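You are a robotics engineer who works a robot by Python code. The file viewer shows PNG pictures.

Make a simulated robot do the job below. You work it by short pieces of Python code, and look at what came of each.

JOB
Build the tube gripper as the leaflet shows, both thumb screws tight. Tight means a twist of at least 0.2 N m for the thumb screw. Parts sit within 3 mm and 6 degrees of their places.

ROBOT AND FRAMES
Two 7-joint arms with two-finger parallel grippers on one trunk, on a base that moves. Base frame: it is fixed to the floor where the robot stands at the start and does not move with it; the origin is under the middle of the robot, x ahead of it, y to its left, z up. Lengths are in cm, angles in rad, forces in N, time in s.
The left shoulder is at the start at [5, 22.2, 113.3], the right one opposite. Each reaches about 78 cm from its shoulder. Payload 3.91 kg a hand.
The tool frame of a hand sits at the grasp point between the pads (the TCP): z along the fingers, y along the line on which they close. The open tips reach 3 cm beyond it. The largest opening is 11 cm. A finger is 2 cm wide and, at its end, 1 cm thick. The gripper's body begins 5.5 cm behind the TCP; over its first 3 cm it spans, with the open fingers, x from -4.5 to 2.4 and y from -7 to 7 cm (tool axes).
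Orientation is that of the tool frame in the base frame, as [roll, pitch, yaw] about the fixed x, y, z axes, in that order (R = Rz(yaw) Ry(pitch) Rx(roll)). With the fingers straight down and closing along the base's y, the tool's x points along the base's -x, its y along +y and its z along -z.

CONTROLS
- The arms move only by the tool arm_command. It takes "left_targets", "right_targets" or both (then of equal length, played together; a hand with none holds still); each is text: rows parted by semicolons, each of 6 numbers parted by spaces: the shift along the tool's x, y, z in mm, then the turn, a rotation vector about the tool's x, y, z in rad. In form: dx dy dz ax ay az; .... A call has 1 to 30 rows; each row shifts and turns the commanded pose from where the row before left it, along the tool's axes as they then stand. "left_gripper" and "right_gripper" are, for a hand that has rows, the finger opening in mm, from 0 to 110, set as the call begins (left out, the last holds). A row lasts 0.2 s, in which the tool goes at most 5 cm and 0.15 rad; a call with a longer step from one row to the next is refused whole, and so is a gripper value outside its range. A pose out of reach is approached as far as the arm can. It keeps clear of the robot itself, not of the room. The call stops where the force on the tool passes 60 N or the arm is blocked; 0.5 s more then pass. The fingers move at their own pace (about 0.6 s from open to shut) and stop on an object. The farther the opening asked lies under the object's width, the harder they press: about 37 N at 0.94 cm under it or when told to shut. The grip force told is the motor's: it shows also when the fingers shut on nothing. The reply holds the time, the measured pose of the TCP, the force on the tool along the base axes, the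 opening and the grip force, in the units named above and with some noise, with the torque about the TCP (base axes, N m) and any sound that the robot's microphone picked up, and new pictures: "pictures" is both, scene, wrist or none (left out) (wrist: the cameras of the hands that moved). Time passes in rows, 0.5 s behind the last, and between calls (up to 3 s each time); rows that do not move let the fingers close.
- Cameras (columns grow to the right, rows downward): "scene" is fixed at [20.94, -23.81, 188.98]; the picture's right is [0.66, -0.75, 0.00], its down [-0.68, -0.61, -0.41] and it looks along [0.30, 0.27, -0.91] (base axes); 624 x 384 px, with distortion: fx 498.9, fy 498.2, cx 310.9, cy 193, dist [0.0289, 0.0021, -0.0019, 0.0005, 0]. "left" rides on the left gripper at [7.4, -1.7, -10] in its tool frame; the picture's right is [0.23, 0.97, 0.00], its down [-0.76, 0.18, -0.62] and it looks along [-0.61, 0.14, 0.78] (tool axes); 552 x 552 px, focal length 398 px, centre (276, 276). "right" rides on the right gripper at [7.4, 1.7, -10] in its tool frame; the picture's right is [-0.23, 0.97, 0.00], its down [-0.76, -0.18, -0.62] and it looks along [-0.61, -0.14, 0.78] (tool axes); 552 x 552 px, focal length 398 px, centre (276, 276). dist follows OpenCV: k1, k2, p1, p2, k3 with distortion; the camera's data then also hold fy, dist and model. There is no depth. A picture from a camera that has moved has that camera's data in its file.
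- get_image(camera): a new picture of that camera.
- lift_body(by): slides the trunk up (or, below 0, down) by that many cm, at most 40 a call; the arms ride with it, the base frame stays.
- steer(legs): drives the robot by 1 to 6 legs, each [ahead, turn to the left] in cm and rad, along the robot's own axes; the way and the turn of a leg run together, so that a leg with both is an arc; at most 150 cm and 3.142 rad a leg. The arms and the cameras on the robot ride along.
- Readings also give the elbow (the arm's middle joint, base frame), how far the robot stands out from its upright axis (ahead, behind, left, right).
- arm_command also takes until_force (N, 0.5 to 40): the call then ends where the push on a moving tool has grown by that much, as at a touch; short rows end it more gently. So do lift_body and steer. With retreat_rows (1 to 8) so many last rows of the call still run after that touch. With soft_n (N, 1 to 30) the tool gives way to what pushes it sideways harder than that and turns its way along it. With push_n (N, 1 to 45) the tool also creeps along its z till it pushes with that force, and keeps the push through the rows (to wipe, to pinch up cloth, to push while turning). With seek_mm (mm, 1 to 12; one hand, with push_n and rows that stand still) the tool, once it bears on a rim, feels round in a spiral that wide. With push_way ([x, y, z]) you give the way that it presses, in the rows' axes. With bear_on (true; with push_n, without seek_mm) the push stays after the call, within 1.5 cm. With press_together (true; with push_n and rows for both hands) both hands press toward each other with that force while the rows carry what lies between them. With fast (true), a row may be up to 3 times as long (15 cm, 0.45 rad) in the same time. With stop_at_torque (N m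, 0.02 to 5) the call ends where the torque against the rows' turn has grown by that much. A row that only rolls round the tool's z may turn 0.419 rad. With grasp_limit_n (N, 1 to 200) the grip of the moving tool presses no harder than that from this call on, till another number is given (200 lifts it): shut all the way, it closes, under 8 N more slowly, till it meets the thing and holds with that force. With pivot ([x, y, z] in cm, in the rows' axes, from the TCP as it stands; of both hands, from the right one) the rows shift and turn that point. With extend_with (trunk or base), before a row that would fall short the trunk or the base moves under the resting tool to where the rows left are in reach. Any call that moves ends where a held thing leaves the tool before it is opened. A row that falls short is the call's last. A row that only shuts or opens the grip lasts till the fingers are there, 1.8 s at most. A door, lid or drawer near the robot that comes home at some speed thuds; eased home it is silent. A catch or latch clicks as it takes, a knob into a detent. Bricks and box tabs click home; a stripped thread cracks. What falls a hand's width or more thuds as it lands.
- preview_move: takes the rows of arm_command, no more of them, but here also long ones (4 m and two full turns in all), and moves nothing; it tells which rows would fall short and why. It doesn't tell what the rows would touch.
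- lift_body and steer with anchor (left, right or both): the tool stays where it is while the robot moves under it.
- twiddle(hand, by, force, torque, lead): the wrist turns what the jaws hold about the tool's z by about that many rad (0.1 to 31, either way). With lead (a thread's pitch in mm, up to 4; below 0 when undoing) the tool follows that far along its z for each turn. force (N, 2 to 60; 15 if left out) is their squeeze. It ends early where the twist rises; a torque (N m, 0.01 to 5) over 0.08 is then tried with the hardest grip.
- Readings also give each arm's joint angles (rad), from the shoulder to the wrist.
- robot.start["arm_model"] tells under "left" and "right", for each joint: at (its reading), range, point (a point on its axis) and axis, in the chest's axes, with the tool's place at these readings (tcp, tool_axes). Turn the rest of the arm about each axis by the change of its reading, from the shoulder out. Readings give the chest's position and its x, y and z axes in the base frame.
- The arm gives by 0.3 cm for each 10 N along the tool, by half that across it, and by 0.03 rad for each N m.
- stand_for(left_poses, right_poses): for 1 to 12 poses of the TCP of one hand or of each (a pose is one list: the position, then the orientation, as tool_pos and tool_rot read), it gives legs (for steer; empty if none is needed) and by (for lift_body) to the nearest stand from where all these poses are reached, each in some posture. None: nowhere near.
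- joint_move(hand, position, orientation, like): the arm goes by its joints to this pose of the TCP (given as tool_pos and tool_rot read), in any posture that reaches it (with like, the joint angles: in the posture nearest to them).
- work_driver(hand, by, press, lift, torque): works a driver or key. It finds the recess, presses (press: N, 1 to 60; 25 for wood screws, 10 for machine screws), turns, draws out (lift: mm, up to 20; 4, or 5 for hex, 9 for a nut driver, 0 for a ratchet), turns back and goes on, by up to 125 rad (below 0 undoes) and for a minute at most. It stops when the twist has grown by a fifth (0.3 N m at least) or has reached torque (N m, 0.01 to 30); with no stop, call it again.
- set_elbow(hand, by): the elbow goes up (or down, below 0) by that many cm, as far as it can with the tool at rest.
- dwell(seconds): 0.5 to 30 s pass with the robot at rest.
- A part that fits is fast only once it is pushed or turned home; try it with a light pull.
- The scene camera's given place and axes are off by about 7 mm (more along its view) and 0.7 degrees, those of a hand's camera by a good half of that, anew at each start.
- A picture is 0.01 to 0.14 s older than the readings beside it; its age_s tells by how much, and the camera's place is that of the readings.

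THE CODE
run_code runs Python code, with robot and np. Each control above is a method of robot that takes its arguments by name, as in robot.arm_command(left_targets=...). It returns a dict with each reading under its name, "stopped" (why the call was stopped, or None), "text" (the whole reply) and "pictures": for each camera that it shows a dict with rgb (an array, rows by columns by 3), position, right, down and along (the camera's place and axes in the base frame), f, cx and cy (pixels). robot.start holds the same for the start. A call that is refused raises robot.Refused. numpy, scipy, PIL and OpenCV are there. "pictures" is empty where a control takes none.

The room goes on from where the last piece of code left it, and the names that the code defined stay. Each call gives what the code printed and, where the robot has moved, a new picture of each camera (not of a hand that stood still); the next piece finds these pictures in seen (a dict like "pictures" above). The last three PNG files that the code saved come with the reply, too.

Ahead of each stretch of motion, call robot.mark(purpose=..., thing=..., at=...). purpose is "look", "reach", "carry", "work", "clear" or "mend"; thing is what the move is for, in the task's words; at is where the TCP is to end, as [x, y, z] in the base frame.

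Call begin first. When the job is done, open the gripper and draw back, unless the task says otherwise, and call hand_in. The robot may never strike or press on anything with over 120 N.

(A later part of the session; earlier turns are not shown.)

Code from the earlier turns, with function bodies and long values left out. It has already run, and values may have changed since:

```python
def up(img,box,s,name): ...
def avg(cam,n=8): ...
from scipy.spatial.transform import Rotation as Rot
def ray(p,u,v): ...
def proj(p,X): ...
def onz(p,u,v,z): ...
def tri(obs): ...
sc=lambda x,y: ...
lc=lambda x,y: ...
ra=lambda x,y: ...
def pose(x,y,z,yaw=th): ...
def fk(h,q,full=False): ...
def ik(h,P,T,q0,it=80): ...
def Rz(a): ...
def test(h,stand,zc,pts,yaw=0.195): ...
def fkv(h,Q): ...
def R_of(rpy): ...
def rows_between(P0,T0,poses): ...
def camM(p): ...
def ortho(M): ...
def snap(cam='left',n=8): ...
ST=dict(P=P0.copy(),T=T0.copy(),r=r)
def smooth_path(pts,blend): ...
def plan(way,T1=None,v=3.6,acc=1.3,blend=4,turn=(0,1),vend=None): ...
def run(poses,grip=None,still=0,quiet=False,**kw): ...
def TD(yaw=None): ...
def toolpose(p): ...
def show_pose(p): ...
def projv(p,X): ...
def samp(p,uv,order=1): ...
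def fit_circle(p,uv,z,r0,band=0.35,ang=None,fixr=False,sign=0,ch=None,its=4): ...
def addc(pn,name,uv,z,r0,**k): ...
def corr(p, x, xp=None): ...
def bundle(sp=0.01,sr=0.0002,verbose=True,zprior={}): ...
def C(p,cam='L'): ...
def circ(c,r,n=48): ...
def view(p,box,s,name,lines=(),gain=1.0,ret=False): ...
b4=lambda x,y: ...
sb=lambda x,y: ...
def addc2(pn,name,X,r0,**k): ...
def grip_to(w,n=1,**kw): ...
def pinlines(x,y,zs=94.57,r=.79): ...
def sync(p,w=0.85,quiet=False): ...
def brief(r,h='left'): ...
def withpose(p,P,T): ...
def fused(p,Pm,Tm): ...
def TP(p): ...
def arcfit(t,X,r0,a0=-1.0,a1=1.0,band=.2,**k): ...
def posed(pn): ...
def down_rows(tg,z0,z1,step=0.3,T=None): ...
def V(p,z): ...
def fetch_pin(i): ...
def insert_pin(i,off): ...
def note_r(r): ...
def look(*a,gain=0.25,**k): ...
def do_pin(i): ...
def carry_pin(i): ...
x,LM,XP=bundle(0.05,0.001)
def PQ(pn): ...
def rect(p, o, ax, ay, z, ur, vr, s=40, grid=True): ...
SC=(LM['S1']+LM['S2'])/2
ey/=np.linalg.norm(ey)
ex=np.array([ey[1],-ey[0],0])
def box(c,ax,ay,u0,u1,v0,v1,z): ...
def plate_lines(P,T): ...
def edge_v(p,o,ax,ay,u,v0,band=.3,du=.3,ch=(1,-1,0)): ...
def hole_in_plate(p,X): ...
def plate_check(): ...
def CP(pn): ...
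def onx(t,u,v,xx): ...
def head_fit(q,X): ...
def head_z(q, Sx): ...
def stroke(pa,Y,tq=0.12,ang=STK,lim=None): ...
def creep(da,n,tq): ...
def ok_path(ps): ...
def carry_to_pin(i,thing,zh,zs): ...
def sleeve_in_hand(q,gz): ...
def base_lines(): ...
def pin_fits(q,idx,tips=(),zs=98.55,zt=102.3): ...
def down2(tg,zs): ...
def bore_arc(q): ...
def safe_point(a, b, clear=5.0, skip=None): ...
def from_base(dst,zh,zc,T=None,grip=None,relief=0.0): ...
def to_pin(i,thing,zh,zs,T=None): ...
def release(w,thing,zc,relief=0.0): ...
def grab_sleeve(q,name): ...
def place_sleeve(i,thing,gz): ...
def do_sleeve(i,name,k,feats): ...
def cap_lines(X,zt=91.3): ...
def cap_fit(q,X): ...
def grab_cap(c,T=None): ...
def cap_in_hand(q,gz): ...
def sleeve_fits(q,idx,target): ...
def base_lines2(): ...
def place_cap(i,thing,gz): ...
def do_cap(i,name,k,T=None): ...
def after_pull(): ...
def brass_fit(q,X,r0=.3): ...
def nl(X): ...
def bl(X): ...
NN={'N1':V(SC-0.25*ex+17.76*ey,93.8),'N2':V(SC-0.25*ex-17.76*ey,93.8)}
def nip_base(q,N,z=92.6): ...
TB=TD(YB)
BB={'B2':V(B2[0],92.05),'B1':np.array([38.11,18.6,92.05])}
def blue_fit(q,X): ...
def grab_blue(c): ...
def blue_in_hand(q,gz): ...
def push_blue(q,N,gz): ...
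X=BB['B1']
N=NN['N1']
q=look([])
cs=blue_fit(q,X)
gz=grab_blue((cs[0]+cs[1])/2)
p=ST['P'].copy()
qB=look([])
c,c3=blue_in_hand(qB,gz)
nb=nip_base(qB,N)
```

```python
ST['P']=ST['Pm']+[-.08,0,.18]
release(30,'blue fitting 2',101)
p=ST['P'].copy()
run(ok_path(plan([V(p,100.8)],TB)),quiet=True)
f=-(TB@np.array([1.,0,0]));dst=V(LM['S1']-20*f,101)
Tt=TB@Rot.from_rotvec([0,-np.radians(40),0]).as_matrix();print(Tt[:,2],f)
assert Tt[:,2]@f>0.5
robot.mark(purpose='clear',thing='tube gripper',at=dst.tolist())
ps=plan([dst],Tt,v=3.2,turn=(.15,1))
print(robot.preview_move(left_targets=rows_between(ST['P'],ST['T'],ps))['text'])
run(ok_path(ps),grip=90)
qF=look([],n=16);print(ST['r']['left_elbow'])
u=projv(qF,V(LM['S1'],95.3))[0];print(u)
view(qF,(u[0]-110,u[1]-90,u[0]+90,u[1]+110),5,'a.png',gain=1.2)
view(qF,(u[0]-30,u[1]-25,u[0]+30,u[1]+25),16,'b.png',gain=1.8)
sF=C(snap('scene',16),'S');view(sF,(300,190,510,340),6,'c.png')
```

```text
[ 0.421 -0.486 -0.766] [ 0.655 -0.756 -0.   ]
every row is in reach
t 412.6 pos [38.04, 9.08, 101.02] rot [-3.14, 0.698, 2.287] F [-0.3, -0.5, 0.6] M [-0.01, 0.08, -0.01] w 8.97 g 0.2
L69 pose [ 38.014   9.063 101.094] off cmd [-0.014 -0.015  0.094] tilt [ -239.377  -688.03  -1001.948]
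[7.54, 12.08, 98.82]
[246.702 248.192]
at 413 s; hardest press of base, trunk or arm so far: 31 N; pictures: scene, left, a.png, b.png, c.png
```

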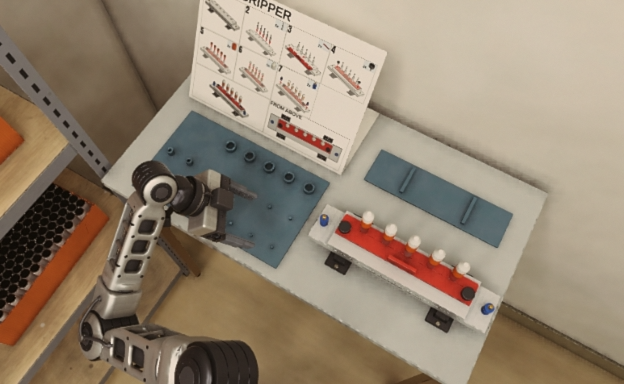

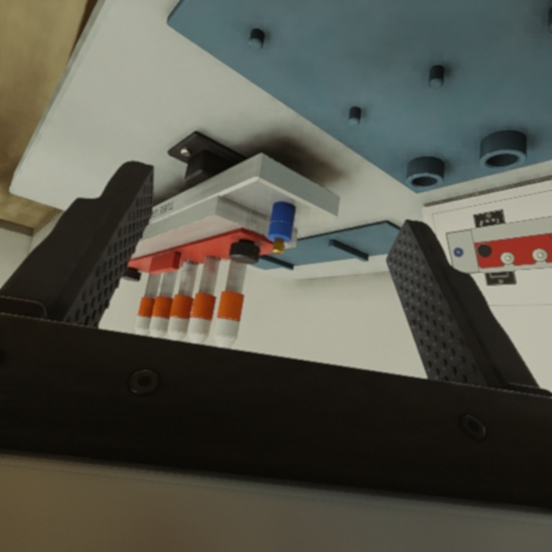

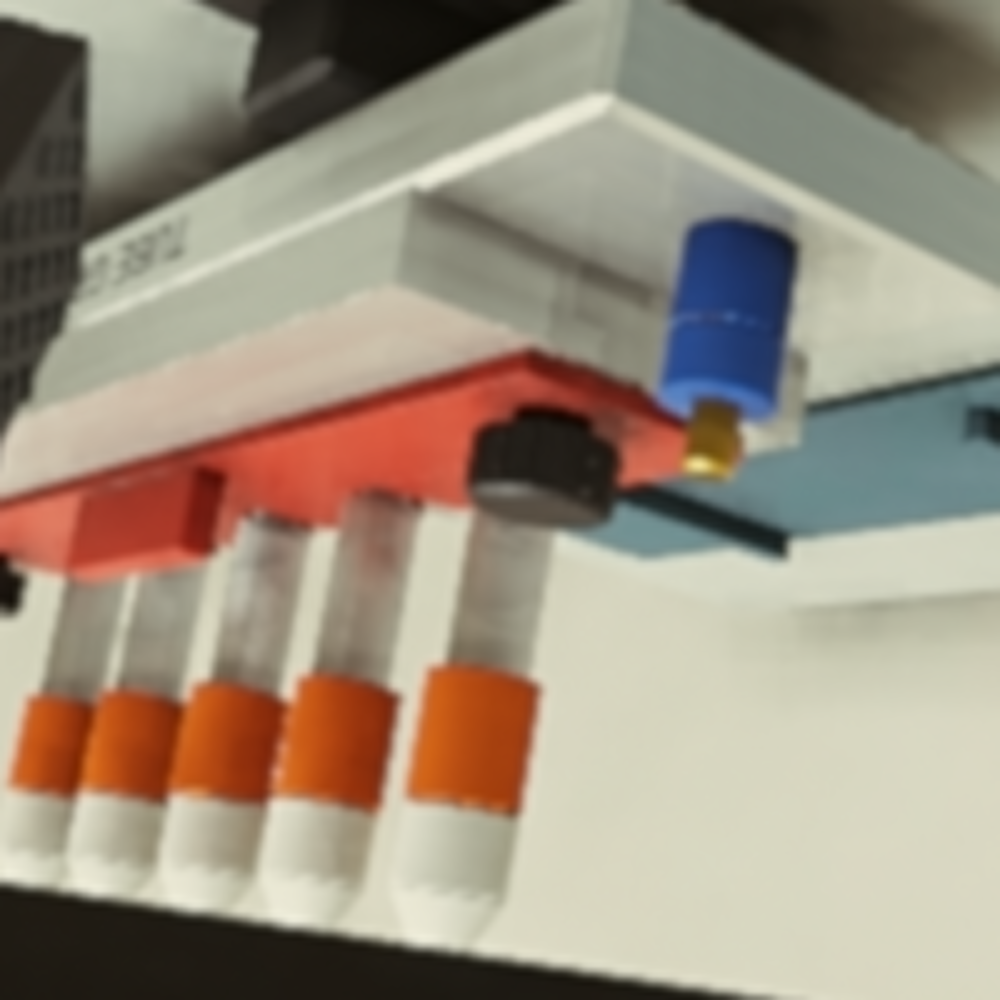

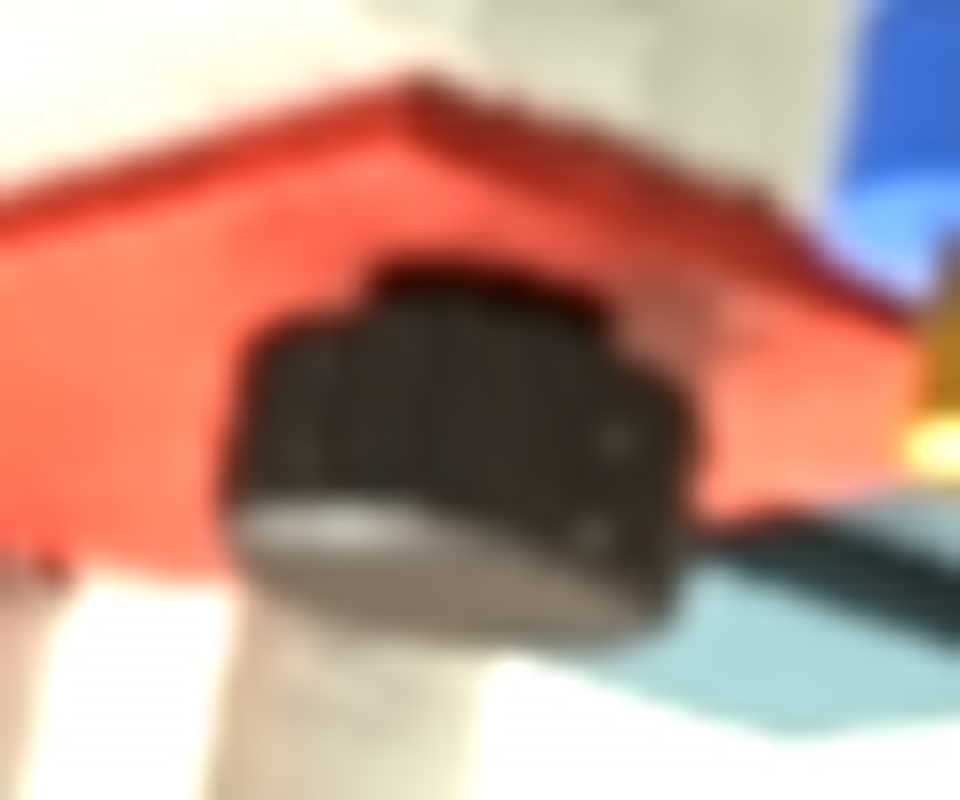

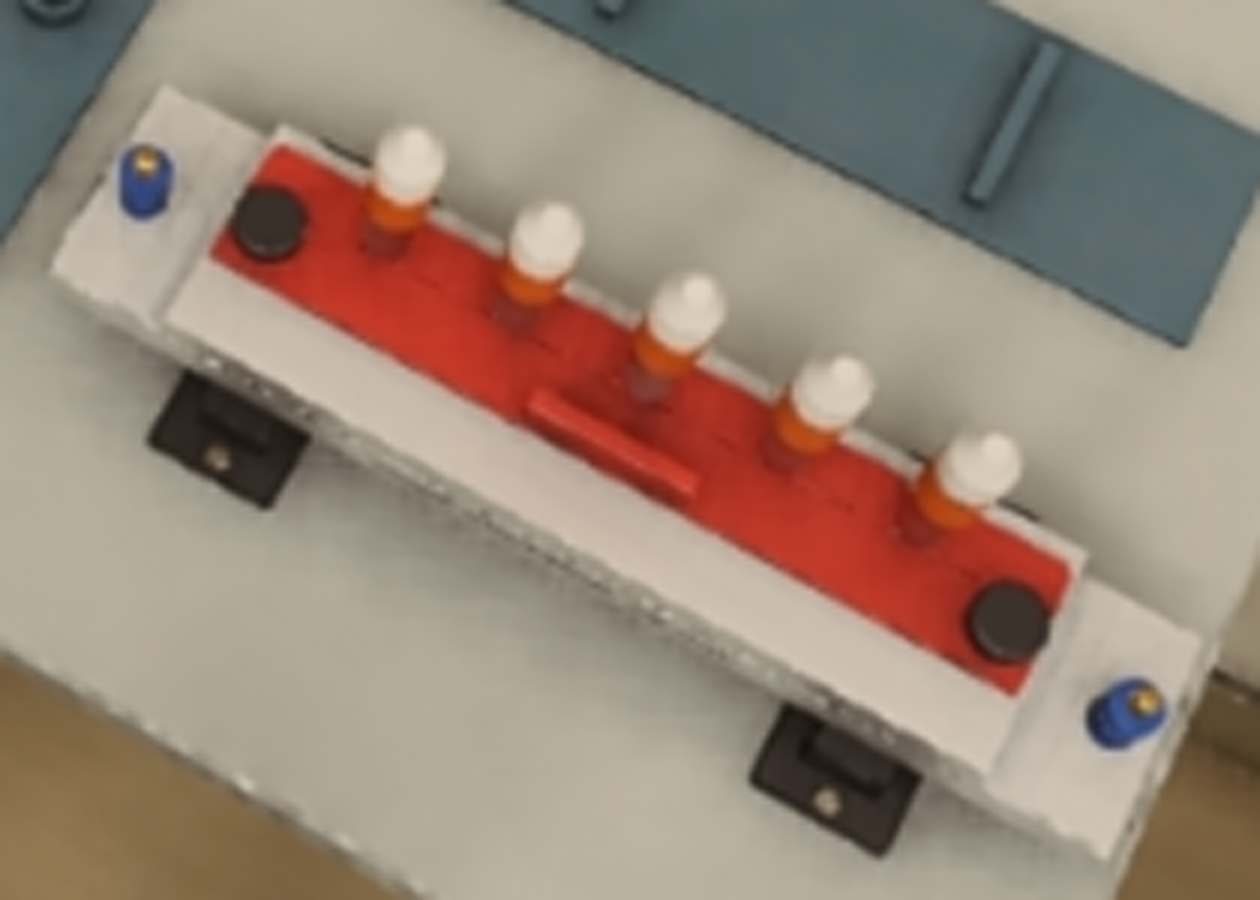

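Request:
hand_in()

```text
Handed in.
```

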